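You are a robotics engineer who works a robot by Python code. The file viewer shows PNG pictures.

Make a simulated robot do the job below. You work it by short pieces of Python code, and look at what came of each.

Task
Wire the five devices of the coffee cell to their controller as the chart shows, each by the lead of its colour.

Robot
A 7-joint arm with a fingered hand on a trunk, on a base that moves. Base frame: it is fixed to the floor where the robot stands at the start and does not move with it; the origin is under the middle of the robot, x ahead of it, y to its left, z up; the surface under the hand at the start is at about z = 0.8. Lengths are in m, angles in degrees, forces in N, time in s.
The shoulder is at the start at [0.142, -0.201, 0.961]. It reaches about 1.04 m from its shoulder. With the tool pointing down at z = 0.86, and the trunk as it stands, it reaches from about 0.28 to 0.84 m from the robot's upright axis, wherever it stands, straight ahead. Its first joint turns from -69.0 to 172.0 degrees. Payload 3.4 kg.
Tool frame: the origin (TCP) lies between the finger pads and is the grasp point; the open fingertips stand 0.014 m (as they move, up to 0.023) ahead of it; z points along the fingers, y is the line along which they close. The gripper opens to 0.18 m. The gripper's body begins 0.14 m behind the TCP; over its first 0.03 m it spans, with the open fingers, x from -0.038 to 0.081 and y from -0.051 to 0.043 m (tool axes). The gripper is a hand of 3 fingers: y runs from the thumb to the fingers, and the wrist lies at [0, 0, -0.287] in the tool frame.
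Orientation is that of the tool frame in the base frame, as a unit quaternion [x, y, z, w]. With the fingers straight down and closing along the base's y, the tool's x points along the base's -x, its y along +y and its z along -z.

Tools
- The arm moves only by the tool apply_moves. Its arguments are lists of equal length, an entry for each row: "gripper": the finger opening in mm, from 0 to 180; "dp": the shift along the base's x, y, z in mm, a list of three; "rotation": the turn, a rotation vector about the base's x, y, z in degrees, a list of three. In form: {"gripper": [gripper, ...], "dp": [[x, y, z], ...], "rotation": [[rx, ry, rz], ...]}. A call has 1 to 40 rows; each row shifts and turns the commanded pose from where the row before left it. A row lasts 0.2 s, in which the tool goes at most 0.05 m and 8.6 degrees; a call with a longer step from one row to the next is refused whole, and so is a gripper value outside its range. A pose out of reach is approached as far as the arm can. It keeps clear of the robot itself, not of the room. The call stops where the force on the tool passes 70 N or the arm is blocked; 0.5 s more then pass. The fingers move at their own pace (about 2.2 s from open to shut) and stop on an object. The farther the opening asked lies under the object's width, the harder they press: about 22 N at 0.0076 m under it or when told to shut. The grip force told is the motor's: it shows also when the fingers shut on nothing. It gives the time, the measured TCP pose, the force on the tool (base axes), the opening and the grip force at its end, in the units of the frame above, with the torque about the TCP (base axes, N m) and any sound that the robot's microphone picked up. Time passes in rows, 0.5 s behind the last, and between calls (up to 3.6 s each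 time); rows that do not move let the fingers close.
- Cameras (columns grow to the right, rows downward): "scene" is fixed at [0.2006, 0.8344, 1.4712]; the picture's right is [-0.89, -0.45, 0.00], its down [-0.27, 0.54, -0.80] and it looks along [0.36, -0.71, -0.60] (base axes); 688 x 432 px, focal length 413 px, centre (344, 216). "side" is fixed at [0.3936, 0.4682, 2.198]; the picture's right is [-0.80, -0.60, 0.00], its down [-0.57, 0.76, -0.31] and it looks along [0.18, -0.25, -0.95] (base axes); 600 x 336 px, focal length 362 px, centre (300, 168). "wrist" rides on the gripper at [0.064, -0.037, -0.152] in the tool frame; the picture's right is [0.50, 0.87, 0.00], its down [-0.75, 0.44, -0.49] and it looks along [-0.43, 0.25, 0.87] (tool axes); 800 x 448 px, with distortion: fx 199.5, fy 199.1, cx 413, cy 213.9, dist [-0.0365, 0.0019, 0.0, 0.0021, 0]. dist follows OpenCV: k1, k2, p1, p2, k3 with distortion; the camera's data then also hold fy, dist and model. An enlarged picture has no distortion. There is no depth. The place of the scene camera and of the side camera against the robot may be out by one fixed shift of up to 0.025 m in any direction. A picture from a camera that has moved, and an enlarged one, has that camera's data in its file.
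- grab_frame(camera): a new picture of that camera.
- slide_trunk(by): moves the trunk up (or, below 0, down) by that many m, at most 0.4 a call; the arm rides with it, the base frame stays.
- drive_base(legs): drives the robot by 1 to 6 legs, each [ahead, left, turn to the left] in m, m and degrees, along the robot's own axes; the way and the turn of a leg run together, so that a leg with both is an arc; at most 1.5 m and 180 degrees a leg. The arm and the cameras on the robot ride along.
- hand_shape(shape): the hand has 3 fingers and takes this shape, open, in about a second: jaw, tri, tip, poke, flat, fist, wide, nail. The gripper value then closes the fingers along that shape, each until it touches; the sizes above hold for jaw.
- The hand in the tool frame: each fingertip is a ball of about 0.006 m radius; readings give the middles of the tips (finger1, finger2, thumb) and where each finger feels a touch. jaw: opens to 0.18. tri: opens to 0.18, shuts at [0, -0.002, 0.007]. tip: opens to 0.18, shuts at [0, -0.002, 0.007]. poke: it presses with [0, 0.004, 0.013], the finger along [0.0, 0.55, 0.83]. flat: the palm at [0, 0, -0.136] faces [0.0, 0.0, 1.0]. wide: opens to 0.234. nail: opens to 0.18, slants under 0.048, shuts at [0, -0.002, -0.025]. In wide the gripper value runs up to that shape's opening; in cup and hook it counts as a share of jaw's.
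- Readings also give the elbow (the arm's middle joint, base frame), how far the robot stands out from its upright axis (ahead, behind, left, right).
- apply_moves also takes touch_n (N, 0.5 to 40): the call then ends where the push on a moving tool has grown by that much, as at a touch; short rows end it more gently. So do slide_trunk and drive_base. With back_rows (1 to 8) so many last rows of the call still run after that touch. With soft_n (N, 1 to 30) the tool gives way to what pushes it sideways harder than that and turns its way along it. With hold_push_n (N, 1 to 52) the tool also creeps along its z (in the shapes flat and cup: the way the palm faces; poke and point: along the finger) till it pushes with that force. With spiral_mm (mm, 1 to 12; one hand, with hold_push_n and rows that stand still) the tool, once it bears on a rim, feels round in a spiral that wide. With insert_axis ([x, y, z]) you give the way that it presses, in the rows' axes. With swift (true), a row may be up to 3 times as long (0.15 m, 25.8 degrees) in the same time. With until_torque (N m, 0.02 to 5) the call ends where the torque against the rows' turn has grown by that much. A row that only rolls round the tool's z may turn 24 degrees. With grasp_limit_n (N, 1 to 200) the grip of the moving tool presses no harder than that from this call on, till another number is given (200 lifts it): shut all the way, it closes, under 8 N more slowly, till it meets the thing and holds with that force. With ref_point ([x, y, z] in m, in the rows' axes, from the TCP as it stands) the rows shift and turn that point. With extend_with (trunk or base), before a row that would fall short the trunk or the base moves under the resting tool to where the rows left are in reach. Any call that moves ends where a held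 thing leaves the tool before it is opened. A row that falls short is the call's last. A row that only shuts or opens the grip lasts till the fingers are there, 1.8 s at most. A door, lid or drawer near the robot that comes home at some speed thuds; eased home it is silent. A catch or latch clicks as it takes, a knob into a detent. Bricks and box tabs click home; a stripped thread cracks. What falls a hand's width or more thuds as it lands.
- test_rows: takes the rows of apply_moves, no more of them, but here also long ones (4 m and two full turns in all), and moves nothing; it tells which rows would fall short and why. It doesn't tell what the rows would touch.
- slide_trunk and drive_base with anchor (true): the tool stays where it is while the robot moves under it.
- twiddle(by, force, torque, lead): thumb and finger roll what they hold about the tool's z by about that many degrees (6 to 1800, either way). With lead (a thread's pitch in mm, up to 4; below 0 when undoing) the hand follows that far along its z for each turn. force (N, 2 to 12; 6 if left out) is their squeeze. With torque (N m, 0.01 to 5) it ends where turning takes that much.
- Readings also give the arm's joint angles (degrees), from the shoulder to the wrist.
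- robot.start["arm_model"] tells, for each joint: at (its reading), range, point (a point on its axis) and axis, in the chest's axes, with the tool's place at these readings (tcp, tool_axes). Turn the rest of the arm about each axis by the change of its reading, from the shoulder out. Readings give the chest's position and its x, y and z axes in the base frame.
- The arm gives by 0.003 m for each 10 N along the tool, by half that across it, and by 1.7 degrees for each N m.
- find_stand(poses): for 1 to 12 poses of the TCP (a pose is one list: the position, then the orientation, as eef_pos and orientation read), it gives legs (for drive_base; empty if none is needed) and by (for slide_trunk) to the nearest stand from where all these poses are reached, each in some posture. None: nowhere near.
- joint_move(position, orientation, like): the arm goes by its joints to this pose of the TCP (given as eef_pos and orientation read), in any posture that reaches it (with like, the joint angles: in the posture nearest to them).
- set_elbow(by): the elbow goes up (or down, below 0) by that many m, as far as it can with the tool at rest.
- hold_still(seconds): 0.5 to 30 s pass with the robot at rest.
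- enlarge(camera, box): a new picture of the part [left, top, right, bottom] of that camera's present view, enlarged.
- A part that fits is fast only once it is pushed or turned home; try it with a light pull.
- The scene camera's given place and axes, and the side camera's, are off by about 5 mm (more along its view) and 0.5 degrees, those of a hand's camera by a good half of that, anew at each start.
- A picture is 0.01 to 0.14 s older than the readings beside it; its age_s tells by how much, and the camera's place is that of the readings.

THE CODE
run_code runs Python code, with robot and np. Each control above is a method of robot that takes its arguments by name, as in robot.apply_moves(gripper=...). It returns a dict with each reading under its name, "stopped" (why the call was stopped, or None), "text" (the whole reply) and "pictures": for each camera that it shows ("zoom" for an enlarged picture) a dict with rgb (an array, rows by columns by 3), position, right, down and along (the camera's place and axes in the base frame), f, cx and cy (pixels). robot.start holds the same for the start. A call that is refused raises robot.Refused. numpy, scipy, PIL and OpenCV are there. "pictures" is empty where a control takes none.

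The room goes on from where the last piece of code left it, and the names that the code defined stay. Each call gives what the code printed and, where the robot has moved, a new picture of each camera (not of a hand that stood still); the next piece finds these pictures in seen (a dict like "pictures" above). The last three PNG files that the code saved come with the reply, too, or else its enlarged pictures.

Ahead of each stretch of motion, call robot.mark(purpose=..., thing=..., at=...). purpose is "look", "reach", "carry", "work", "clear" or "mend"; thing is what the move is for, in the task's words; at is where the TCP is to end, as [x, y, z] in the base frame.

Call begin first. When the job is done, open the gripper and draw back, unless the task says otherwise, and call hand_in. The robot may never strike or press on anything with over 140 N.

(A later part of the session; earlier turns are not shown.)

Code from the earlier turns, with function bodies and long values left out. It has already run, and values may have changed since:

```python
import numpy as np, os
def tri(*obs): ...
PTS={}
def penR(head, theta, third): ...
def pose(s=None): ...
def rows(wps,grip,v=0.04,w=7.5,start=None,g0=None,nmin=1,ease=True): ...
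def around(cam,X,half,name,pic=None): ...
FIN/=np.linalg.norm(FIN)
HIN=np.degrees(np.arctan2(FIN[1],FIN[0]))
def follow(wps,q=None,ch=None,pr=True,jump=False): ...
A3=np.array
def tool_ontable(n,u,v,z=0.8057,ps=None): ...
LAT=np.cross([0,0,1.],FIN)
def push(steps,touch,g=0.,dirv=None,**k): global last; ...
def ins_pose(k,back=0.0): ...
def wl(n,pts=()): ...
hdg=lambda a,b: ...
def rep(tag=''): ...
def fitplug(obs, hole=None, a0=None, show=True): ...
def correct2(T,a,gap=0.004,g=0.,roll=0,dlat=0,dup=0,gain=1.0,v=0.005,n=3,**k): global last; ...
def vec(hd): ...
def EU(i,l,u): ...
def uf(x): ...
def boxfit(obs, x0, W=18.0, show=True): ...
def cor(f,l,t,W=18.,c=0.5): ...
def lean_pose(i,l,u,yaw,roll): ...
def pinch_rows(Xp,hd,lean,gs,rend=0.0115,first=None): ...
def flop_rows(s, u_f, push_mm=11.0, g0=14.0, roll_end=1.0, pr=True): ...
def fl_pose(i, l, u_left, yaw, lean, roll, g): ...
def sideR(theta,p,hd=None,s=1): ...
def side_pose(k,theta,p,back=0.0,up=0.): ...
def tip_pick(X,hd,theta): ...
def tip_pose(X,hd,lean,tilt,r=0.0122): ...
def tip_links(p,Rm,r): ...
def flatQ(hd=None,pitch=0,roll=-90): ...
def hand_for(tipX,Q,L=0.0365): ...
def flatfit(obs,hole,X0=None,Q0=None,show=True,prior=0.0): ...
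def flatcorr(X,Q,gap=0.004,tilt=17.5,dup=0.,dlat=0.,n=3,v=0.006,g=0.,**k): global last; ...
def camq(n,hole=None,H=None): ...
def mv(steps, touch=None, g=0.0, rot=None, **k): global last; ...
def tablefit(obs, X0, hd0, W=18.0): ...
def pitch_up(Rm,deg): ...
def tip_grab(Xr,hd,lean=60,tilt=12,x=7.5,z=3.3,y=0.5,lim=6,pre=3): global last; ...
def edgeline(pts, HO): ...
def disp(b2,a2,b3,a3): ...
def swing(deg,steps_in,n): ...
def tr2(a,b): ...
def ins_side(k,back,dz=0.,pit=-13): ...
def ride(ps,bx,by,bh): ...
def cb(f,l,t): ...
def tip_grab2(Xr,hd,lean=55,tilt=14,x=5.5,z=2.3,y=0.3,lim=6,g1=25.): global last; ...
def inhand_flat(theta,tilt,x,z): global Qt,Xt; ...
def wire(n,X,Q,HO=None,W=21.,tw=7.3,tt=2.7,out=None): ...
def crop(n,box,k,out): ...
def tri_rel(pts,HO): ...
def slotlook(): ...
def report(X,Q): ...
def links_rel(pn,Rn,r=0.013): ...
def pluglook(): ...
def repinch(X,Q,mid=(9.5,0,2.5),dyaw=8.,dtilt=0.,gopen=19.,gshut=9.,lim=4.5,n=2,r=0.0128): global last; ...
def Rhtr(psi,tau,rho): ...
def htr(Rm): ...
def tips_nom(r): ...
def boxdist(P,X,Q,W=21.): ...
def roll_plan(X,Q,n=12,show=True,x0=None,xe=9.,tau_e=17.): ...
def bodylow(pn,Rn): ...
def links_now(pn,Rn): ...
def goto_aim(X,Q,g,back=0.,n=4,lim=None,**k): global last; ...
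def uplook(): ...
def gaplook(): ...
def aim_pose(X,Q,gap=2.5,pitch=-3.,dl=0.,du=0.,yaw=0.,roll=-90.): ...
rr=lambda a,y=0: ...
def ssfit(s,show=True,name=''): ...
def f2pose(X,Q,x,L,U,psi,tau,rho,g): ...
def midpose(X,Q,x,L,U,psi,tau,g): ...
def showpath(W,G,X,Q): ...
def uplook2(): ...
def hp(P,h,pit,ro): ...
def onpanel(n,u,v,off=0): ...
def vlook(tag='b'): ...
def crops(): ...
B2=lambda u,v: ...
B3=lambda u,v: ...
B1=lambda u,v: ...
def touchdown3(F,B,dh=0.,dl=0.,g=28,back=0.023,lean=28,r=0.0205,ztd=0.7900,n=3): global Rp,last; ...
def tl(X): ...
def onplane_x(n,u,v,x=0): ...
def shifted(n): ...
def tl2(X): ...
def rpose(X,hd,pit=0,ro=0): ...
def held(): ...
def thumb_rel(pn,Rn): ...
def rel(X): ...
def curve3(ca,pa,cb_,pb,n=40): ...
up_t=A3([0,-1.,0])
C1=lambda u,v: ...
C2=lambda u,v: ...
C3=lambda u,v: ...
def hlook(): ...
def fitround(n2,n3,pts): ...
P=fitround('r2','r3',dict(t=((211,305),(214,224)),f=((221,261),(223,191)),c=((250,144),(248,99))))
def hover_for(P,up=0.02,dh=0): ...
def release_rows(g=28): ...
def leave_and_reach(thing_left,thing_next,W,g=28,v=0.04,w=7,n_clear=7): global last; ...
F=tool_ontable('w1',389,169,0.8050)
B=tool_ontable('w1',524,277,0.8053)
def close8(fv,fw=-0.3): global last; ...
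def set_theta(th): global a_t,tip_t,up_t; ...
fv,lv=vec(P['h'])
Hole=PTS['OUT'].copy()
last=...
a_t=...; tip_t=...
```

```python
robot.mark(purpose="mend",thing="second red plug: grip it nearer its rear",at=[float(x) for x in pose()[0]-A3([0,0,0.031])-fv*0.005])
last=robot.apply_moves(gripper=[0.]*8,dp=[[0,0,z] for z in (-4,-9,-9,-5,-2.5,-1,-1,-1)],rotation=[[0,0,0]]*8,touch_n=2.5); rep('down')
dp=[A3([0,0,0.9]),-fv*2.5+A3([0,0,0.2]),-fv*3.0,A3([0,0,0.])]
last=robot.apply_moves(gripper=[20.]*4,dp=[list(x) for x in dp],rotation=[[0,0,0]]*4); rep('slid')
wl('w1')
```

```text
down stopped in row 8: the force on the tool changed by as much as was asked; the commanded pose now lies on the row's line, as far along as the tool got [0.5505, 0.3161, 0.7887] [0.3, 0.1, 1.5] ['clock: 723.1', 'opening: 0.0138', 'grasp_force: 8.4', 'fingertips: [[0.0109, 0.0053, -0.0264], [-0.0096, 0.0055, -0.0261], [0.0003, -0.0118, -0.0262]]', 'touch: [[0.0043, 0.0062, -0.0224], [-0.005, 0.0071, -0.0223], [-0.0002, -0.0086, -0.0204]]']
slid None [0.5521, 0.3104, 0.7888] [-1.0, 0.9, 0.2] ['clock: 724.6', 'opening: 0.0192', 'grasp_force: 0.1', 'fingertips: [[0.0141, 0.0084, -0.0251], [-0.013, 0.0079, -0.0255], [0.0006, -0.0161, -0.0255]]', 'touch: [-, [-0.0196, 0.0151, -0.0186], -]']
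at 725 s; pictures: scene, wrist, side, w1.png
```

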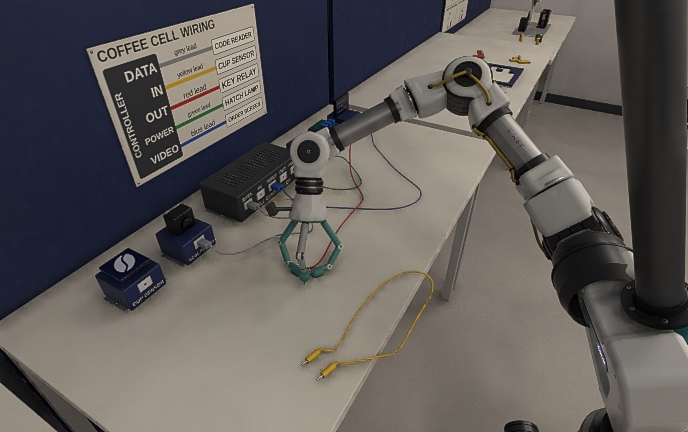

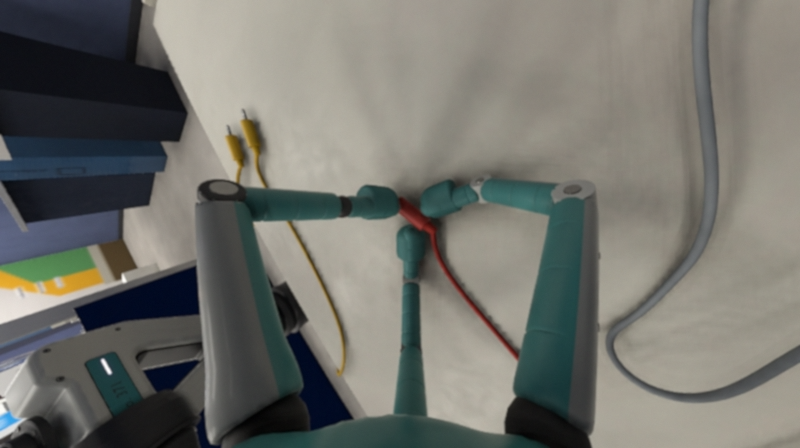

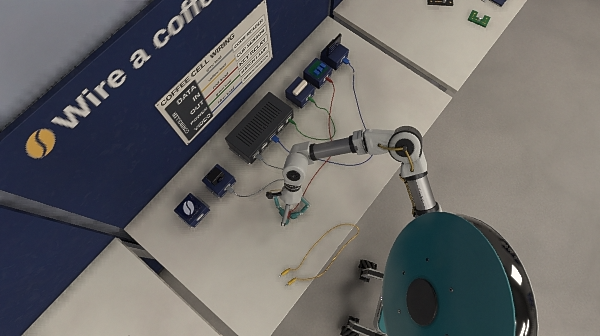

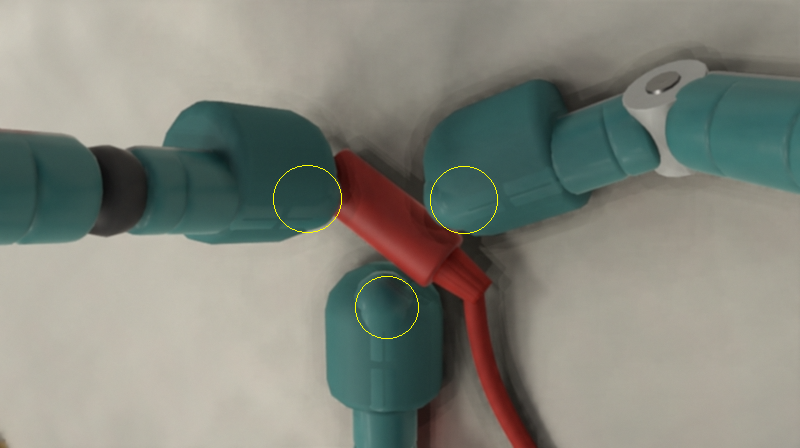

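```python
gs=(16,12,0,0,0); dz=[-.5,-.3,0,0,0]
last=robot.apply_moves(gripper=[float(g) for g in gs],dp=[list(fv*(-0.3 if i<2 else 0)+A3([0,0,z])) for i,z in enumerate(dz)],rotation=[[0,0,0]]*5,grasp_limit_n=8); rep('closed')
wl('w0')
robot.mark(purpose="carry",thing="second plug of the red lead to OUT",at=[float(x) for x in ins_pose('OUT',0.009)[0]])
if all(t is not None for t in last['touch']):
    last=robot.apply_moves(gripper=[0.]*6,dp=[[0,0,z] for z in (1.5,3,5,7,8,7)],rotation=[[0,0,0]]*6); rep('lifted')
wl('w1'); around('scene',pose()[0]+A3([0.003,-0.005,0.012]),24,'w2s'); around('side',pose()[0],22,'w3s')
```

```text
closed None [0.5529, 0.3091, 0.7899] [-0.2, -0.9, 2.5] ['clock: 726.2', 'opening: 0.013', 'grasp_force: 7.8', 'fingertips: [[0.0107, 0.0044, -0.0257], [-0.0113, 0.0051, -0.0257], [-0.0004, -0.0089, -0.0276]]', 'touch: [[0.0061, 0.0063, -0.0206], [-0.0059, 0.0057, -0.0202], [0.0003, -0.0067, -0.022]]']
lifted None [0.5542, 0.309, 0.8199] [0.1, -0.1, -0.6] ['clock: 728.1', 'opening: 0.0123', 'grasp_force: 7.9', 'fingertips: [[0.0102, 0.0034, -0.0264], [-0.0109, 0.0042, -0.0262], [0.0001, -0.0079, -0.0278]]', 'touch: [[0.0065, 0.0054, -0.021], [-0.007, 0.0052, -0.0211], [-0.0008, -0.0062, -0.0218]]']
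at 728 s; pictures: scene, wrist, side, w1.png, w2s.png, w3s.png
```

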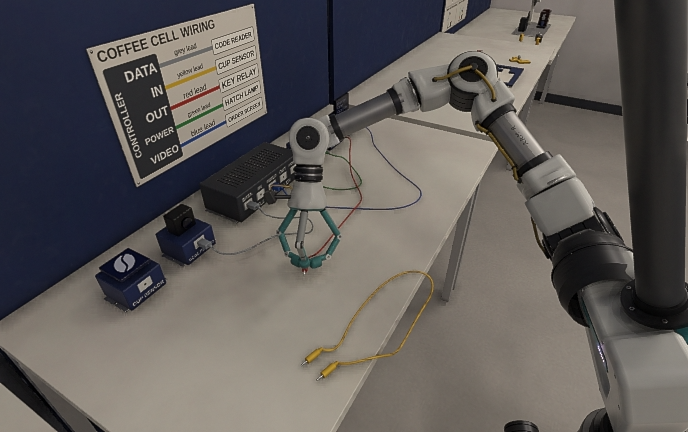

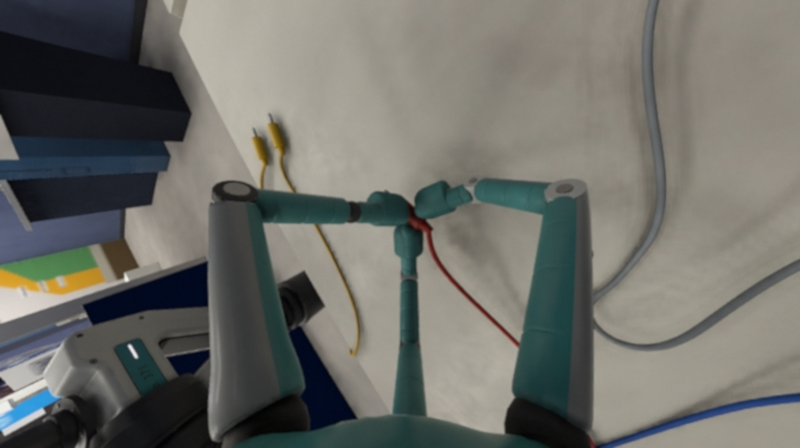

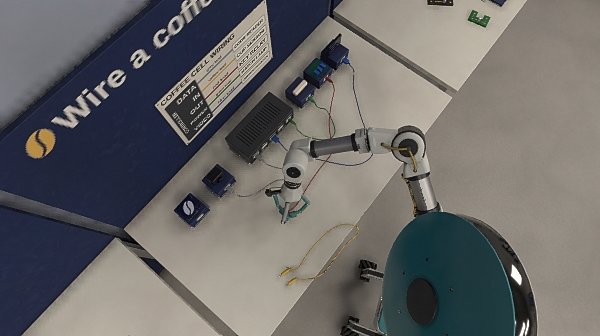

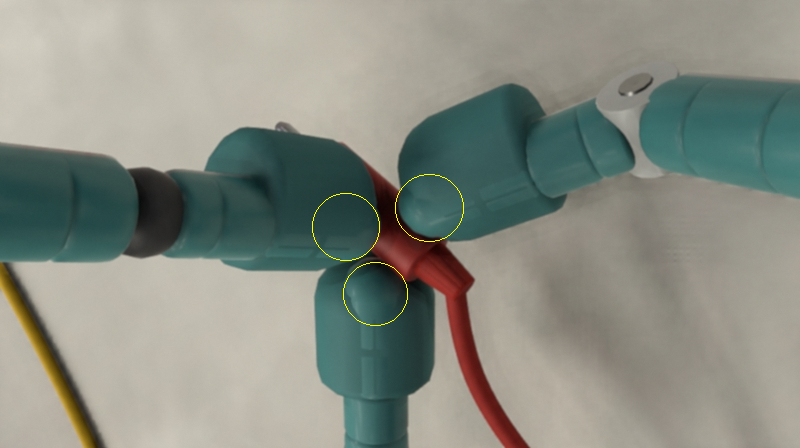

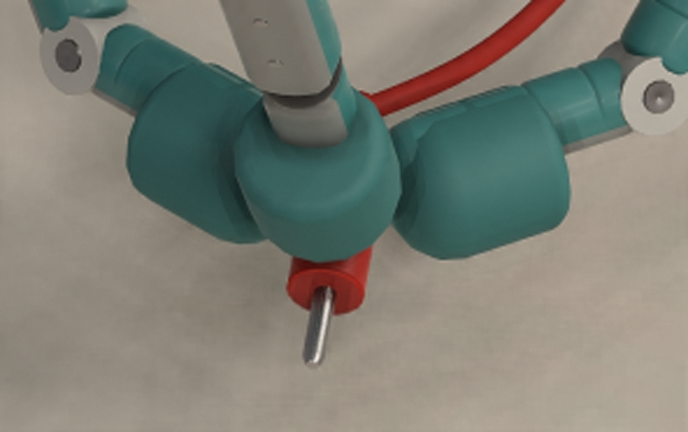

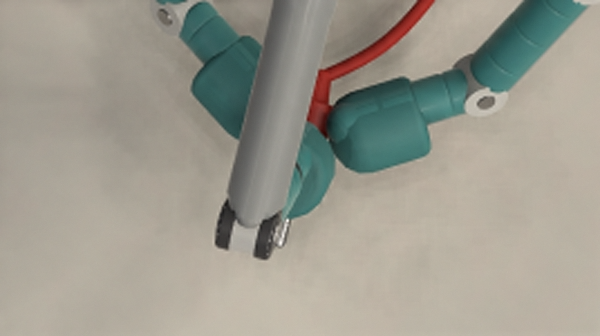

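```python
T,a,tip_t,a_t=fitplug([('w1',464,287,50.5),('w1',428,259,41),('w1',279,125,0),('w2s',312,363,0),('w2s',326,290,14),('w3s',324,74,50.5),('w3s',318,103,41),('w3s',281,246,0)],None,a0=pose()[1]@penR(0,28,'thumb').T@A3([1.,0,0]))
for t in list(last['touch']):
    v=A3(t)-tip_t; s=-v@a_t; w=v+a_t*s; print('s',round(s*1000,1),'radial',round(np.linalg.norm(w)*1000,1),(w*1000).round(1))
p,Rm=pose()
W=[rpose([0.56,0.30,0.875],104,-2),rpose([0.60,0.22,0.90],76,0),rpose([0.675,0.11,0.895],36,2),rpose(Hole-FIN*0.055+LAT*0.01+A3([0,0,0.024]),HIN+8,3),rpose(Hole-FIN*0.013+A3([0,0,0.002]),HIN,4)]
o=follow(W); thumb_rel(*W[-1])
rw=rows(W,0.,v=0.022,w=6); t=robot.test_rows(**rw); print(len(rw['dp']),t['text'])
if 'every row' in t['text']:
    last=robot.apply_moves(**rw,grasp_limit_n=8); rep('at OUT'); print(last['joint angles'])
hlook()
```

```text
tool tip [ -0.5 -25.    2.4] axis [-0.    -0.826  0.564] theta 34.3 rms 0.71
in,left,up [-264.6  285.5   -9.2] yaw 113.9 pitch -6.4
s 38.3 radial 7.3 [ 7.  -1.2 -1.8]
s 38.1 radial 6.9 [-6.5 -1.3 -2. ]
s 29.1 radial 9.4 [-0.3 -5.3 -7.8]
[-15. 129.  29.  88. -26.  67. -81.] err 0.0 margin 18 elbow [ 0.32 -0.09  1.14] wrist [0.6  0.13 1.11]
[  0. 118.  20.  93. -37.  60. -55.] err 0.0 margin 24 elbow [ 0.26 -0.16  1.13] wrist [0.56 0.04 1.13]
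[ 17. 116.   4.  97. -57.  48. -14.] err 0.0 margin 31 elbow [ 0.22 -0.19  1.13] wrist [ 0.52 -0.    1.11]
[  7. 127.   3.  93. -71.  39.  26.] err 0.0 margin 20 elbow [ 0.25 -0.14  1.18] wrist [0.55 0.03 1.08]
[ -4. 130.   9.  87. -75.  38.  38.] err 0.0 margin 17 elbow [ 0.29 -0.11  1.17] wrist [0.59 0.04 1.05]
  padc [-37.  -0.  56.]
  padrear [-36.  -0.  69.]
  joint [-34.  -0.  88.]
  knuckle [-20.  -0. 138.]
  f1joint [-73. -42.  38.]
  f2joint [-75.  42.  37.]
24 every row is in reach
fingertips at the last pose, as now bent (base frame): [[0.743, 0.026, 0.845], [0.744, 0.048, 0.845], [0.752, 0.036, 0.854]]
at OUT None [0.7632, 0.0359, 0.8265] [0.0, -0.1, 0.7] ['clock: 733.4', 'opening: 0.012', 'grasp_force: 8.0', 'fingertips: [[0.0102, 0.0034, -0.0264], [-0.0109, 0.0042, -0.0262], [0.0001, -0.0079, -0.0278]]', 'touch: [[0.0056, 0.0051, -0.0214], [-0.0054, 0.0052, -0.0207], -]']
[-1.0, 142.7, -7.3, 89.6, -55.0, 24.9, 29.2]
at 733 s; pictures: scene, wrist, side, h1.png, h2.png, h3.png
```

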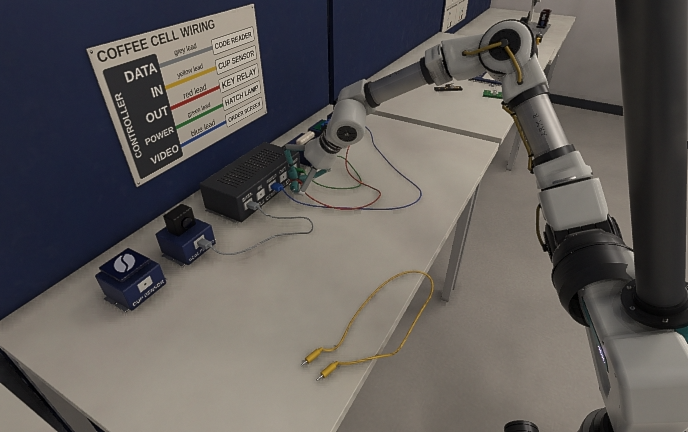

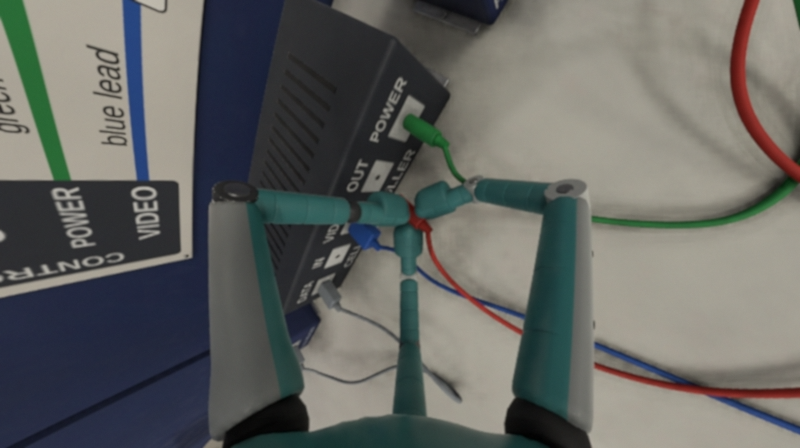

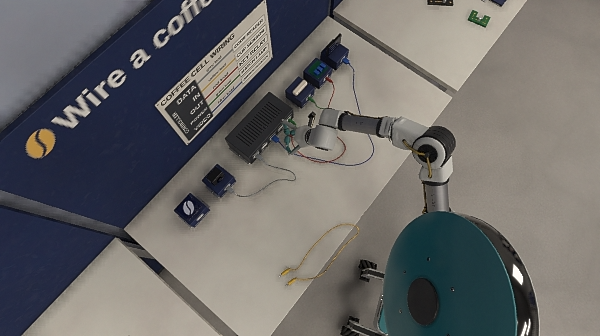

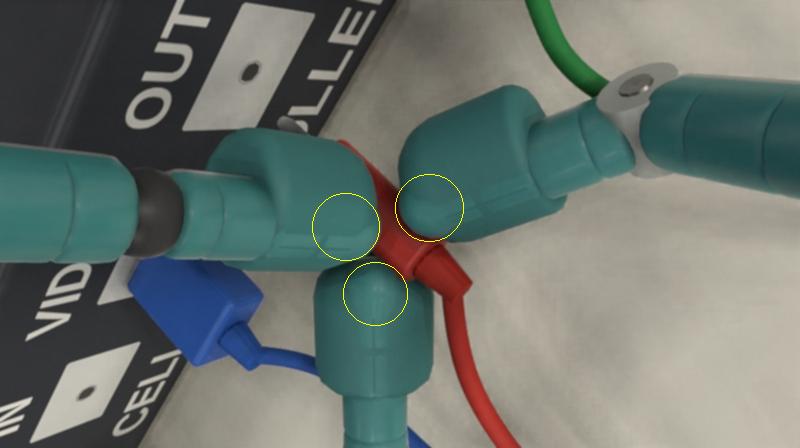

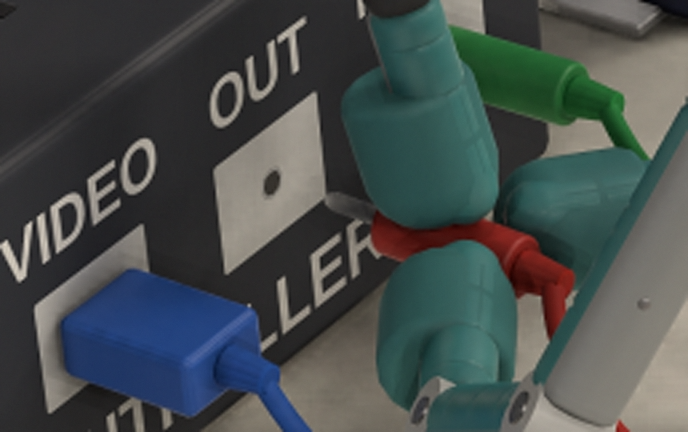

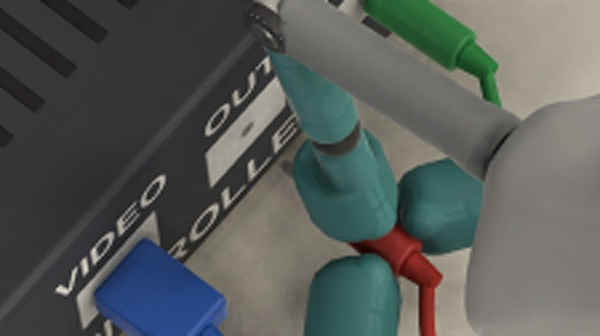

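```python
HO={'h1':(250,72),'h2':(272,182),'h3':(247,131)}
T,a,tip_t,a_t=fitplug([('h1',281,121,0),('h1',462,288,50.5),('h1',427,259,41),('h2',326,199,0),('h2',380,216,None),('h2',567,285,50.5),('h2',526,265,41),('h3',282,163,0),('h3',436,281,50.5),('h3',408,258,41)],HO,a0=FIN)
for t in list(last['touch'])[:2]:
    v=A3(t)-tip_t; s=-v@a_t; w=v+a_t*s; print('s',round(s*1000,1),'radial',round(np.linalg.norm(w)*1000,1),(w*1000).round(1))
thumb_rel(*rpose(Hole+FIN*0.0045,HIN)); thumb_rel(*rpose(Hole+FIN*0.014,HIN))
```

```text
tool tip [ -1.9 -25.    0.9] axis [-0.006 -0.805  0.593] theta 36.4 rms 0.46
in,left,up [-14.5   2.3   2.6] yaw 0.4 pitch 1.8
s 37.5 radial 7.3 [ 7.3 -0.1 -0. ]
s 37.1 radial 3.7 [-3.7  0.4  0.4]
  padc [-18.  -2.  53.]
  padrear [-17.  -2.  67.]
  joint [-14.  -1.  86.]
  knuckle [  2.  -1. 135.]
  f1joint [-55. -44.  37.]
  f2joint [-56.  40.  35.]
  padc [-8. -2. 53.]
  padrear [-7. -2. 67.]
  joint [-5. -1. 86.]
  knuckle [ 11.  -1. 135.]
  f1joint [-46. -44.  37.]
  f2joint [-47.  40.  35.]
at 733 s; pictures: none, as the robot has not moved
```

```python
correct2(T,a,gap=0.003,v=0.006,n=4)
hlook(); crop('h1',(220,50,360,150),6,'c1'); crop('h2',(240,145,360,245),7,'c2'); crop('h3',(215,90,325,200),7,'c3')
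```

```text
shift [10.9 -2.6 -2. ] rot [ 0.1  1.8 -0.4]
 None [0.7728, 0.0321, 0.8251] [-0.4, 0.7, -0.3] ['clock: 735.1', 'opening: 0.0072', 'grasp_force: 7.9', 'fingertips: [[0.0115, 0.0044, -0.0251], [-0.0093, 0.003, -0.024], [-0.0004, -0.0063, -0.0286]]', 'touch: [[0.0056, 0.0055, -0.0196], [-0.0061, 0.0041, -0.0203], [0.0003, -0.0041, -0.0212]]']
at 736 s; pictures: scene, wrist, side, c1.png, c2.png, c3.png
```

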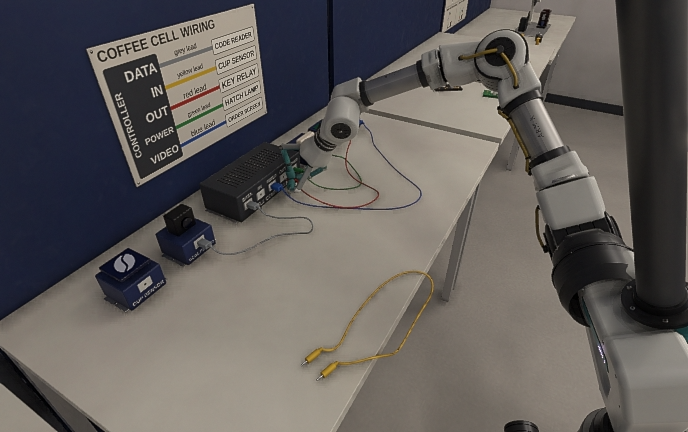

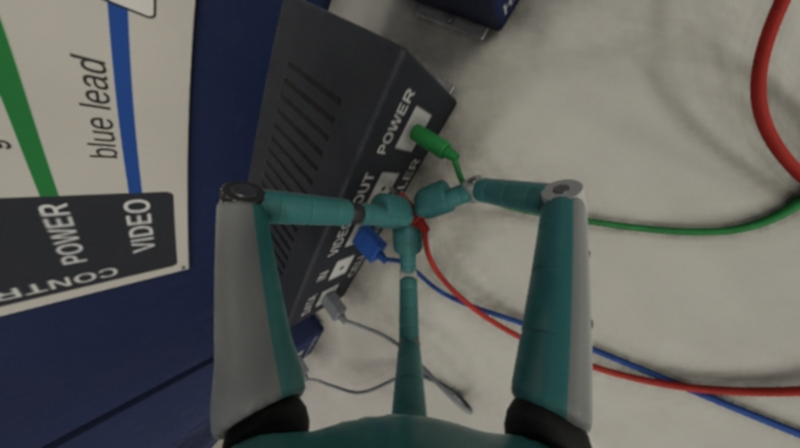

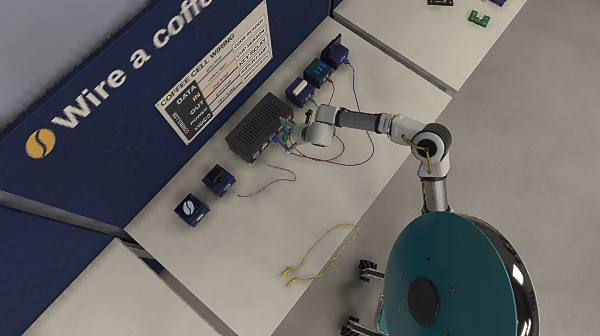

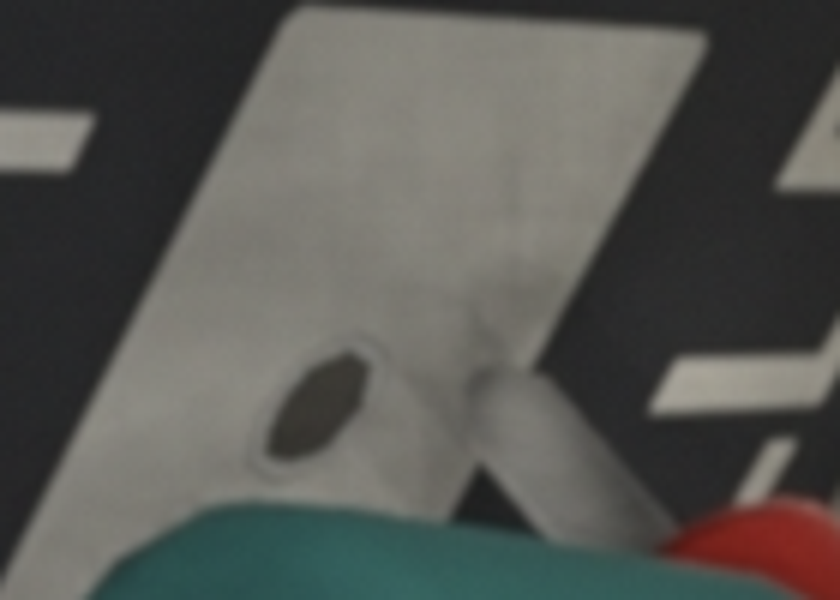

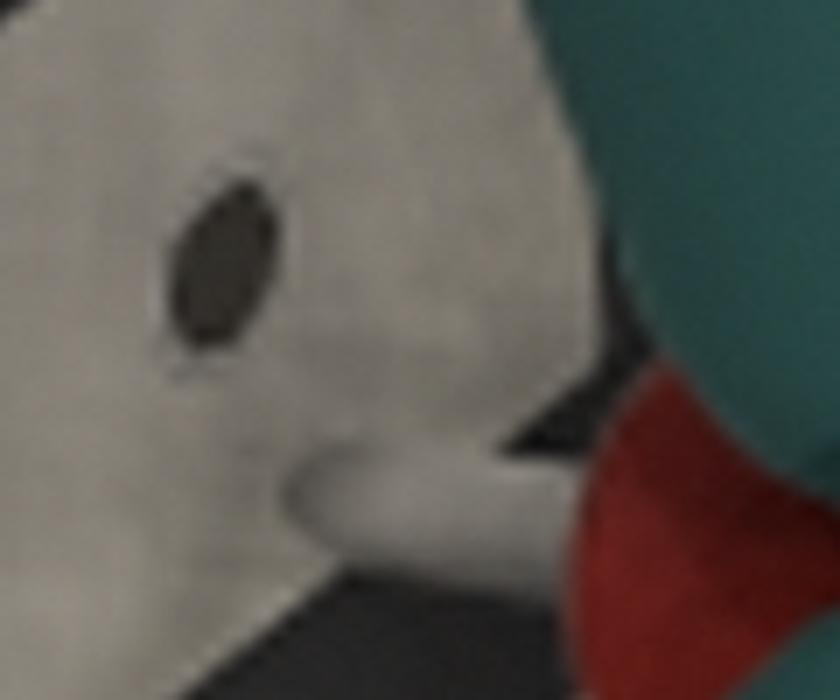

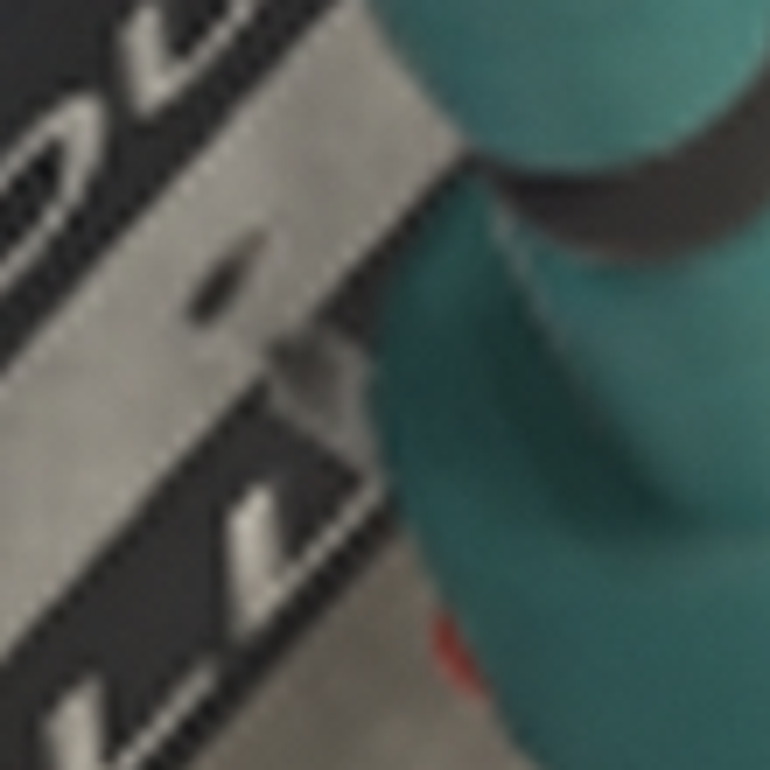

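```python
hlook()
```

```text
at 736 s; pictures: h1.png, h2.png, h3.png
```

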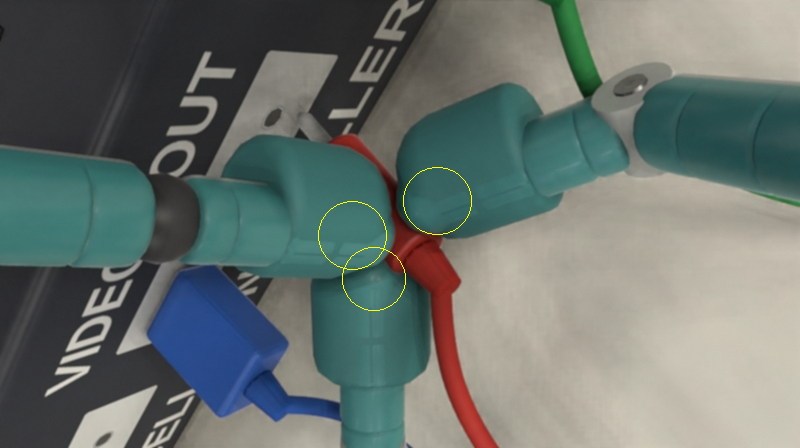

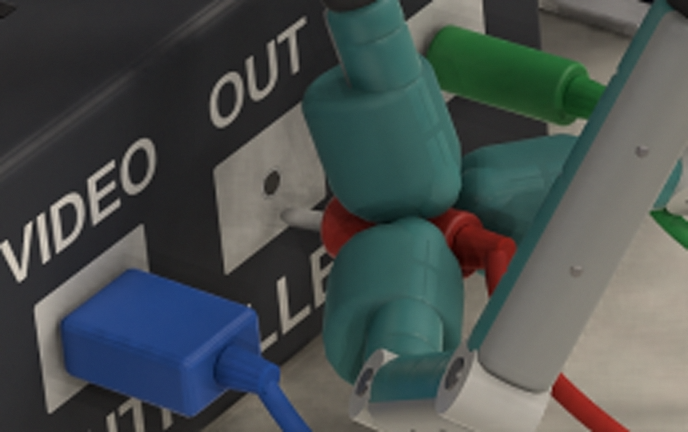

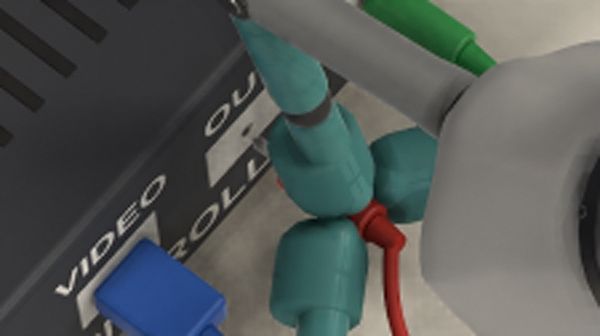

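```python
C1=lambda u,v:(220+u/6,50+v/6); C2=lambda u,v:(240+u/7,145+v/7); C3=lambda u,v:(215+u/7,90+v/7)
HO={'h1':C1(318,407),'h2':C2(224,264),'h3':C3(225,283)}
T,a,tip_t,a_t=fitplug([('h1',*C1(490,385),0.3),('h1',*C1(610,535),None),('h1',449,284,50.5),('h1',415,250,41),('h2',*C2(283,492),0),('h2',*C2(565,530),None),('h2',507,257,50.5),('h2',466,243,41),('h3',*C3(268,352),0),('h3',399,244,50.5),('h3',371,220,41)],HO,a0=FIN)
correct2(T,a,gap=0.003,v=0.005,n=3,grasp_limit_n=7)
hlook(); crop('h1',(220,50,360,150),6,'c1'); crop('h2',(240,145,360,245),7,'c2'); crop('h3',(215,90,325,200),7,'c3')
```

```text
tool tip [ -2.2 -23.    8.9] axis [ 0.014 -0.69   0.724] theta 46.4 rms 0.41
in,left,up [-1.1 -1.2 -6.9] yaw -1.6 pitch -9.7
shift [-0.4  0.6  3. ] rot [-0.4 -9.7  1.6]
 None [0.7734, 0.035, 0.8277] [0.5, -0.4, 0.1] ['clock: 737.5', 'opening: 0.0054', 'grasp_force: 6.4', 'fingertips: [[0.0101, 0.0042, -0.024], [-0.0094, 0.0024, -0.0254], [-0.0009, -0.0041, -0.0284]]', 'touch: [[0.0056, 0.0052, -0.0198], [-0.0061, 0.0023, -0.0224], [-0.0009, -0.0038, -0.0222]]']
at 738 s; pictures: scene, wrist, side, c1.png, c2.png, c3.png
```

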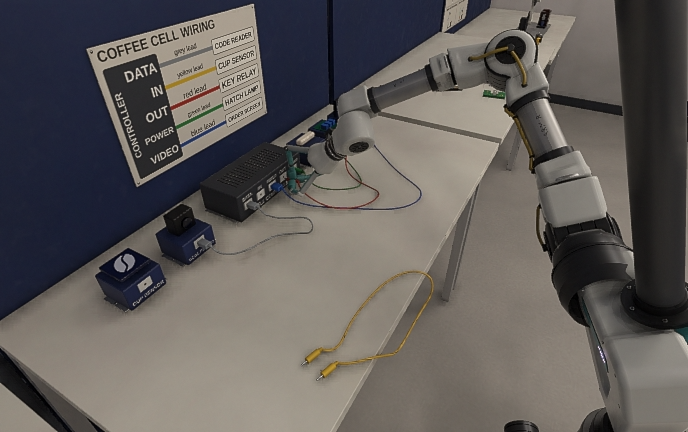

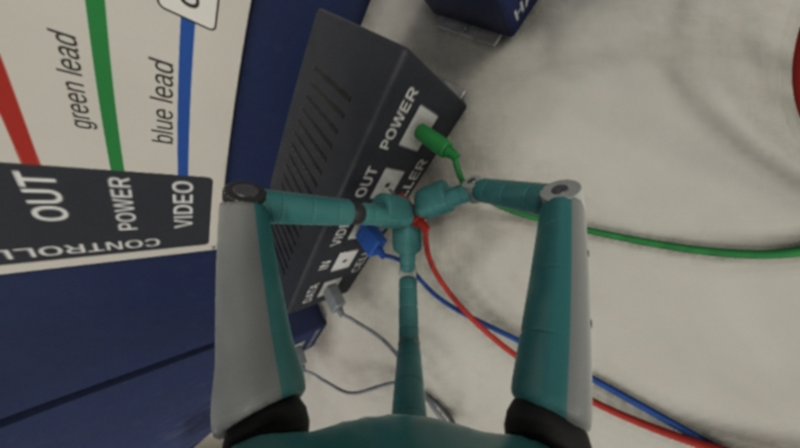

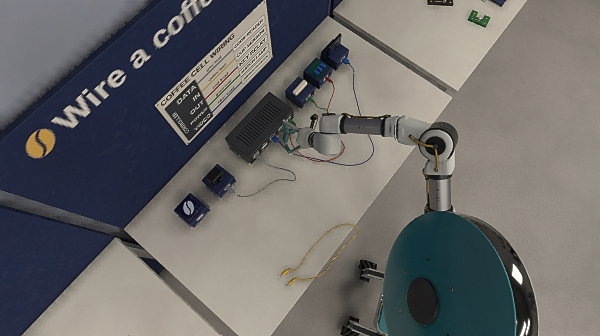

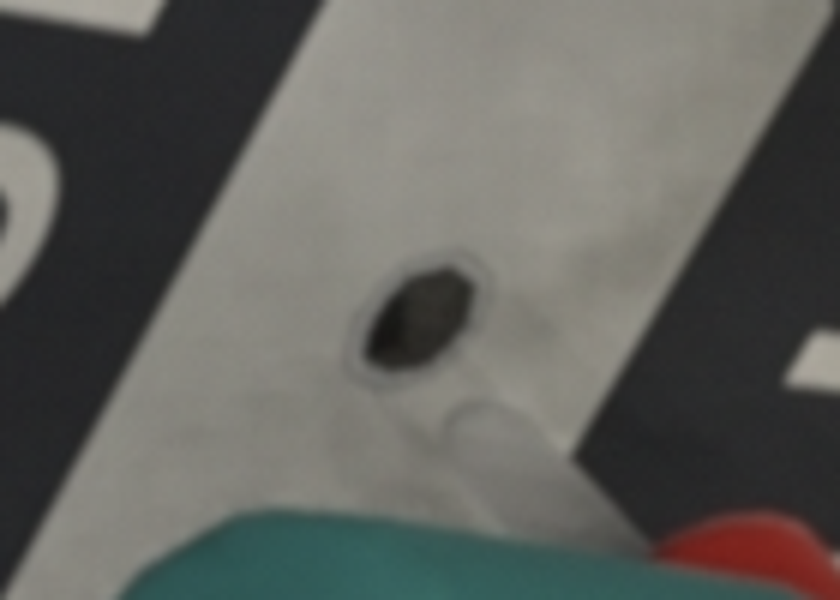

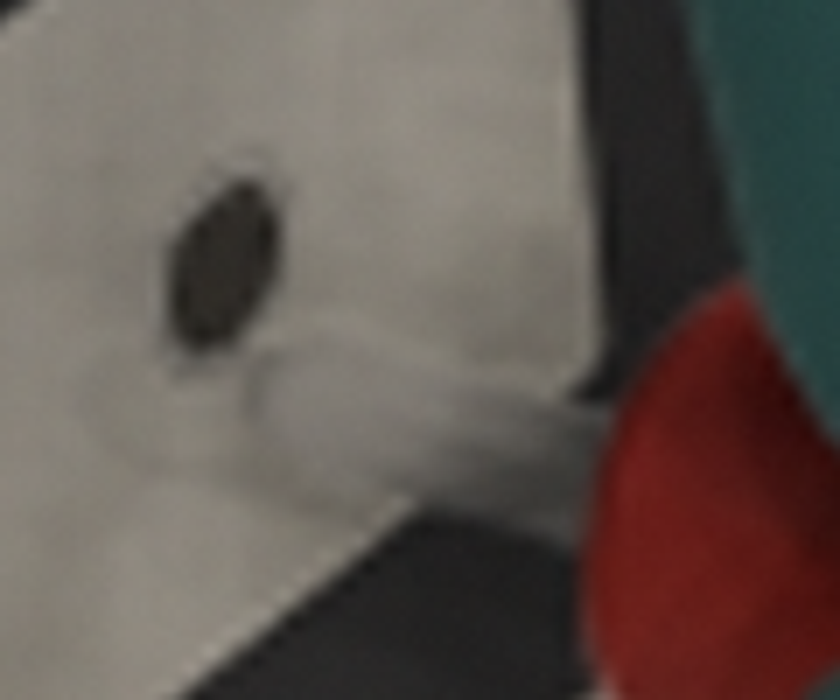

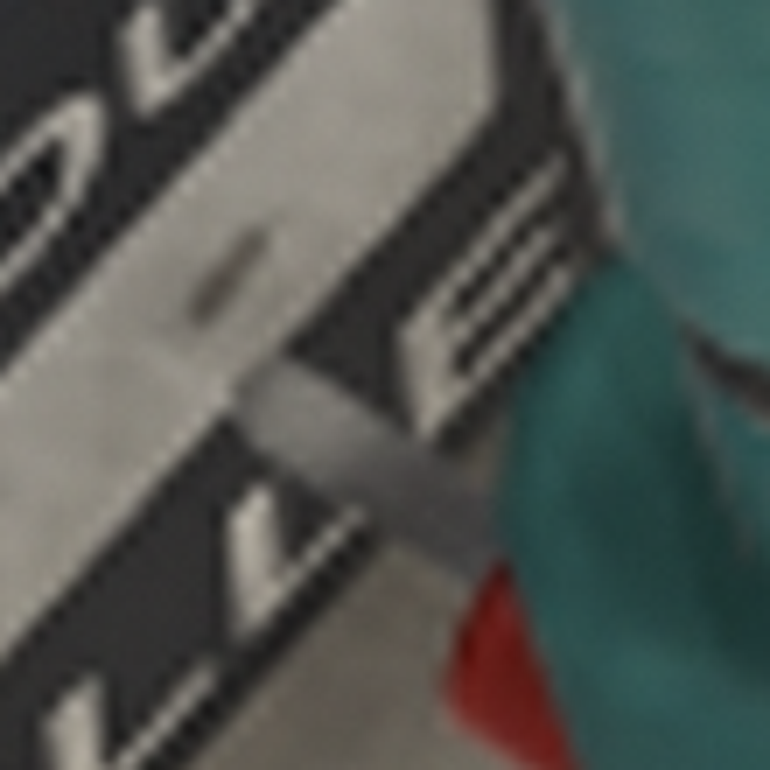

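```python
HO={'h1':C1(418,318),'h2':C2(224,264),'h3':C3(227,279)}
def tipoff(obs):
    X_,e=tri(*[(camq(n,HO),u,v) for n,u,v in obs]); d=X_-Hole; print('tip in,left,up',(A3([d@FIN,d@LAT,d[2]])*1000).round(1),e); return A3([d@FIN,d@LAT,d[2]])*1000
d=tipoff([('h1',*C1(462,417)),('h2',*C2(250,388)),('h3',*C3(238,378))])
T,a,tip_t,a_t=fitplug([('h1',*C1(462,417),0.3),('h1',*C1(590,545),None),('h1',449,284,50.5),('h2',*C2(250,388),0),('h2',*C2(590,480),None),('h3',*C3(238,378),0),('h3',*C3(490,550),None)],HO,a0=FIN)
```

```text
tip in,left,up [-2.4  2.3 -1.7] [0.2, 0.1, 0.1]
tool tip [ -1.8 -22.1   9.2] axis [ 0.013 -0.717  0.697] theta 44.2 rms 0.2
in,left,up [-2.6  2.1 -1.4] yaw 0.5 pitch 1.9
at 738 s; pictures: none, as the robot has not moved
```

```python
robot.mark(purpose="work",thing="press the red plug into OUT",at=[float(x) for x in pose()[0]+FIN*0.016])
mv([(0.1,-1.3,0.8),(0.1,-1.2,0.8),(0.3,0,0)]+[(1.0,0,0)]*7,2.6,g=0.)
hlook(); crop('h1',(220,50,360,150),6,'c1'); crop('h2',(240,145,360,245),7,'c2'); crop('h3',(215,90,325,200),7,'c3')
```

```text
moved in,left,up [ 5.8 -5.2  1.5] F [-1.1, 1.2, -0.9] | stopped in row 10: the force on the tool changed by as much as was asked; the commanded pose now lies on the row's line, as far along as the tool got | ['grasp_force: 7.1', 'fingertips: [[0.0101, 0.0042, -0.024], [-0.0094, 0.0024, -0.0254], [-0.0009, -0.0041, -0.0284]]', 'touch: [[0.0048, 0.0045, -0.0204], [-0.0058, 0.0036, -0.0227], [-0.0009, -0.0033, -0.0226]]']
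at 740 s; pictures: scene, wrist, side, c1.png, c2.png, c3.png
```

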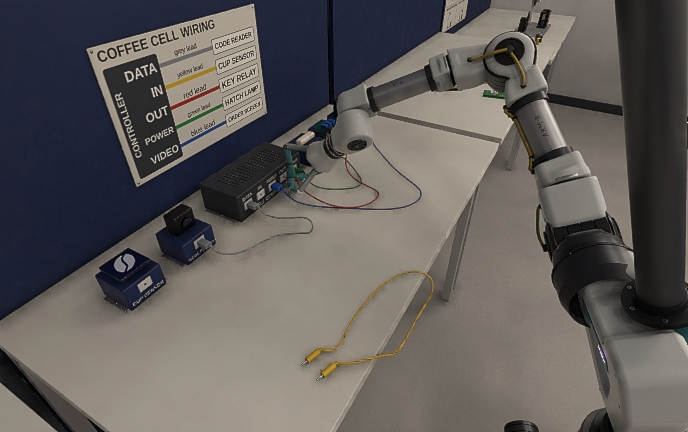

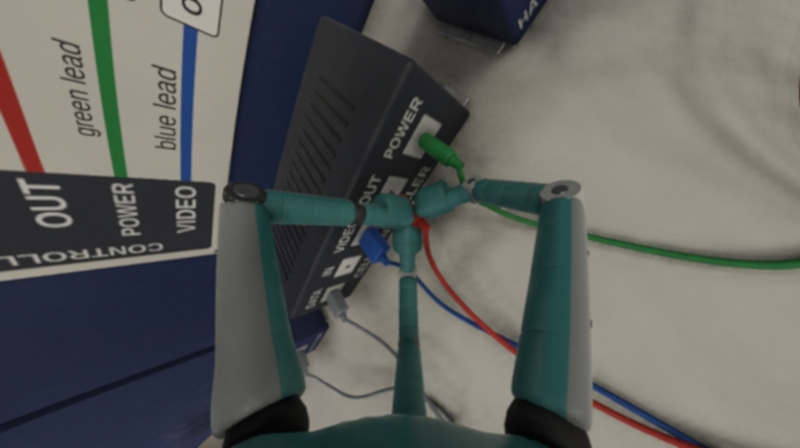

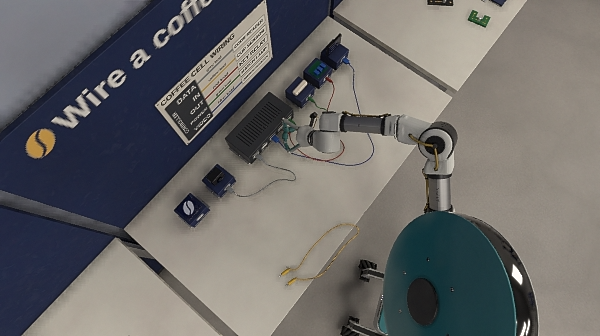

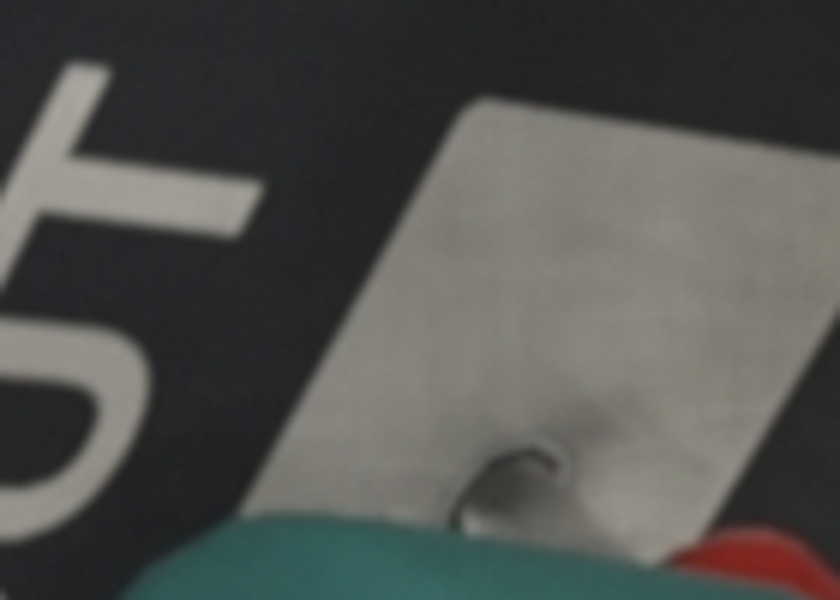

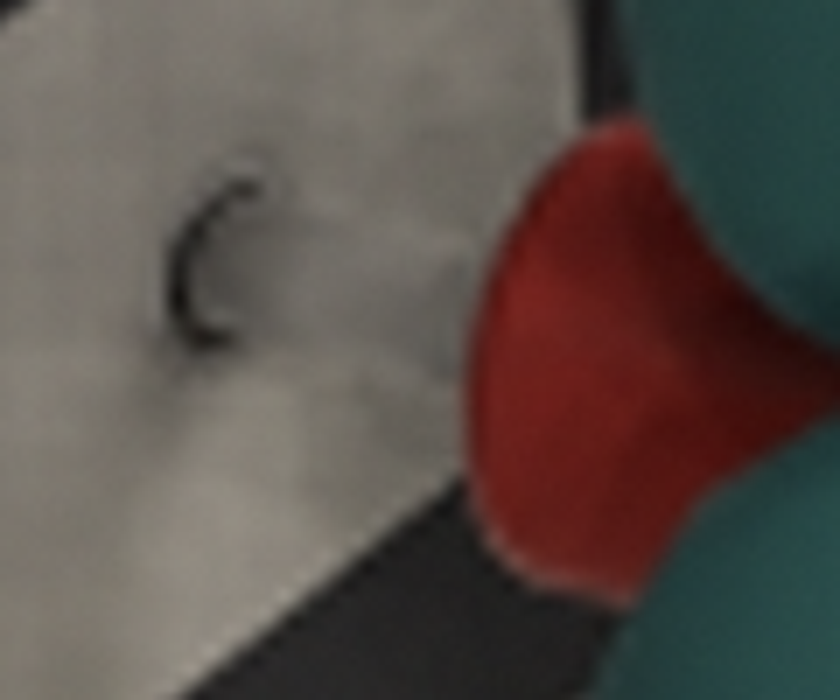

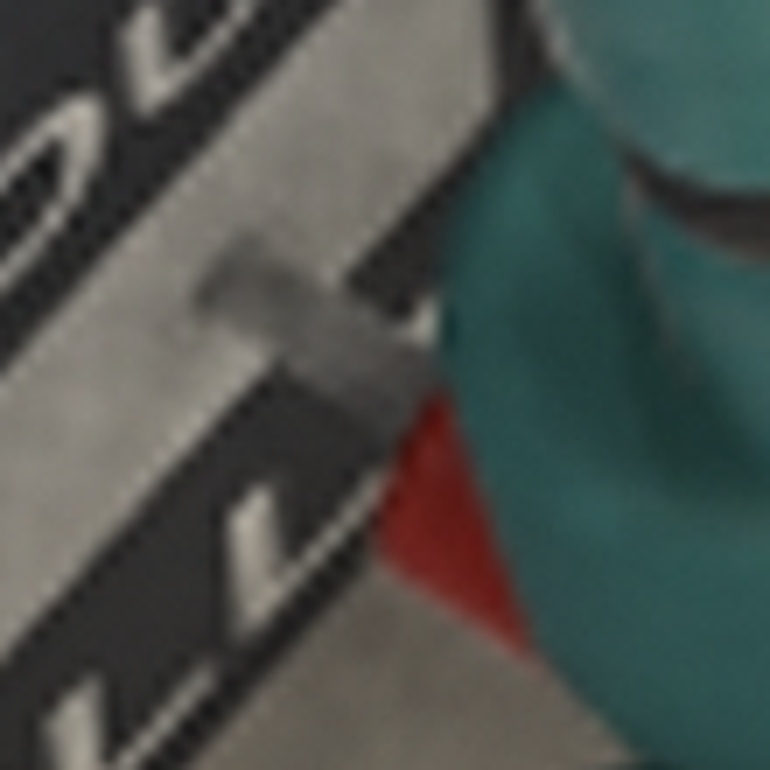

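```python
mv([(1.3,0.4,0)]+[(1.3,0,0)]*3,4,g=0.,grasp_limit_n=8)
if all(t is not None for t in last['touch'][:2]):
    push([1.5]*10,16,grasp_limit_n=16)
hlook()
```

```text
moved in,left,up [1.3 1.5 0.6] F [-1.3, 0.0, 0.8] | stopped in row 4: the force on the tool changed by as much as was asked; the commanded pose now lies on the row's line, as far along as the tool got | ['grasp_force: 7.5', 'fingertips: [[0.0096, 0.0047, -0.023], [-0.0094, 0.0024, -0.0254], [-0.0009, -0.0041, -0.0284]]', 'touch: [[0.0049, 0.0057, -0.0191], [-0.0061, 0.0036, -0.0211], [-0.0015, -0.0026, -0.0218]]']
moved in,left,up [2.1 0.2 0.8] F [-1.2, 0.9, 1.4] | stopped in row 4: the held thing left the tool; the commanded pose is now the measured one | ['opening: 0.0', 'grasp_force: 0.2', 'fingertips: [[0.007, 0.0055, -0.0228], [-0.0082, 0.0001, -0.0227], [0.0, -0.0002, -0.0257]]']
at 743 s; pictures: scene, wrist, side, h1.png, h2.png, h3.png
```

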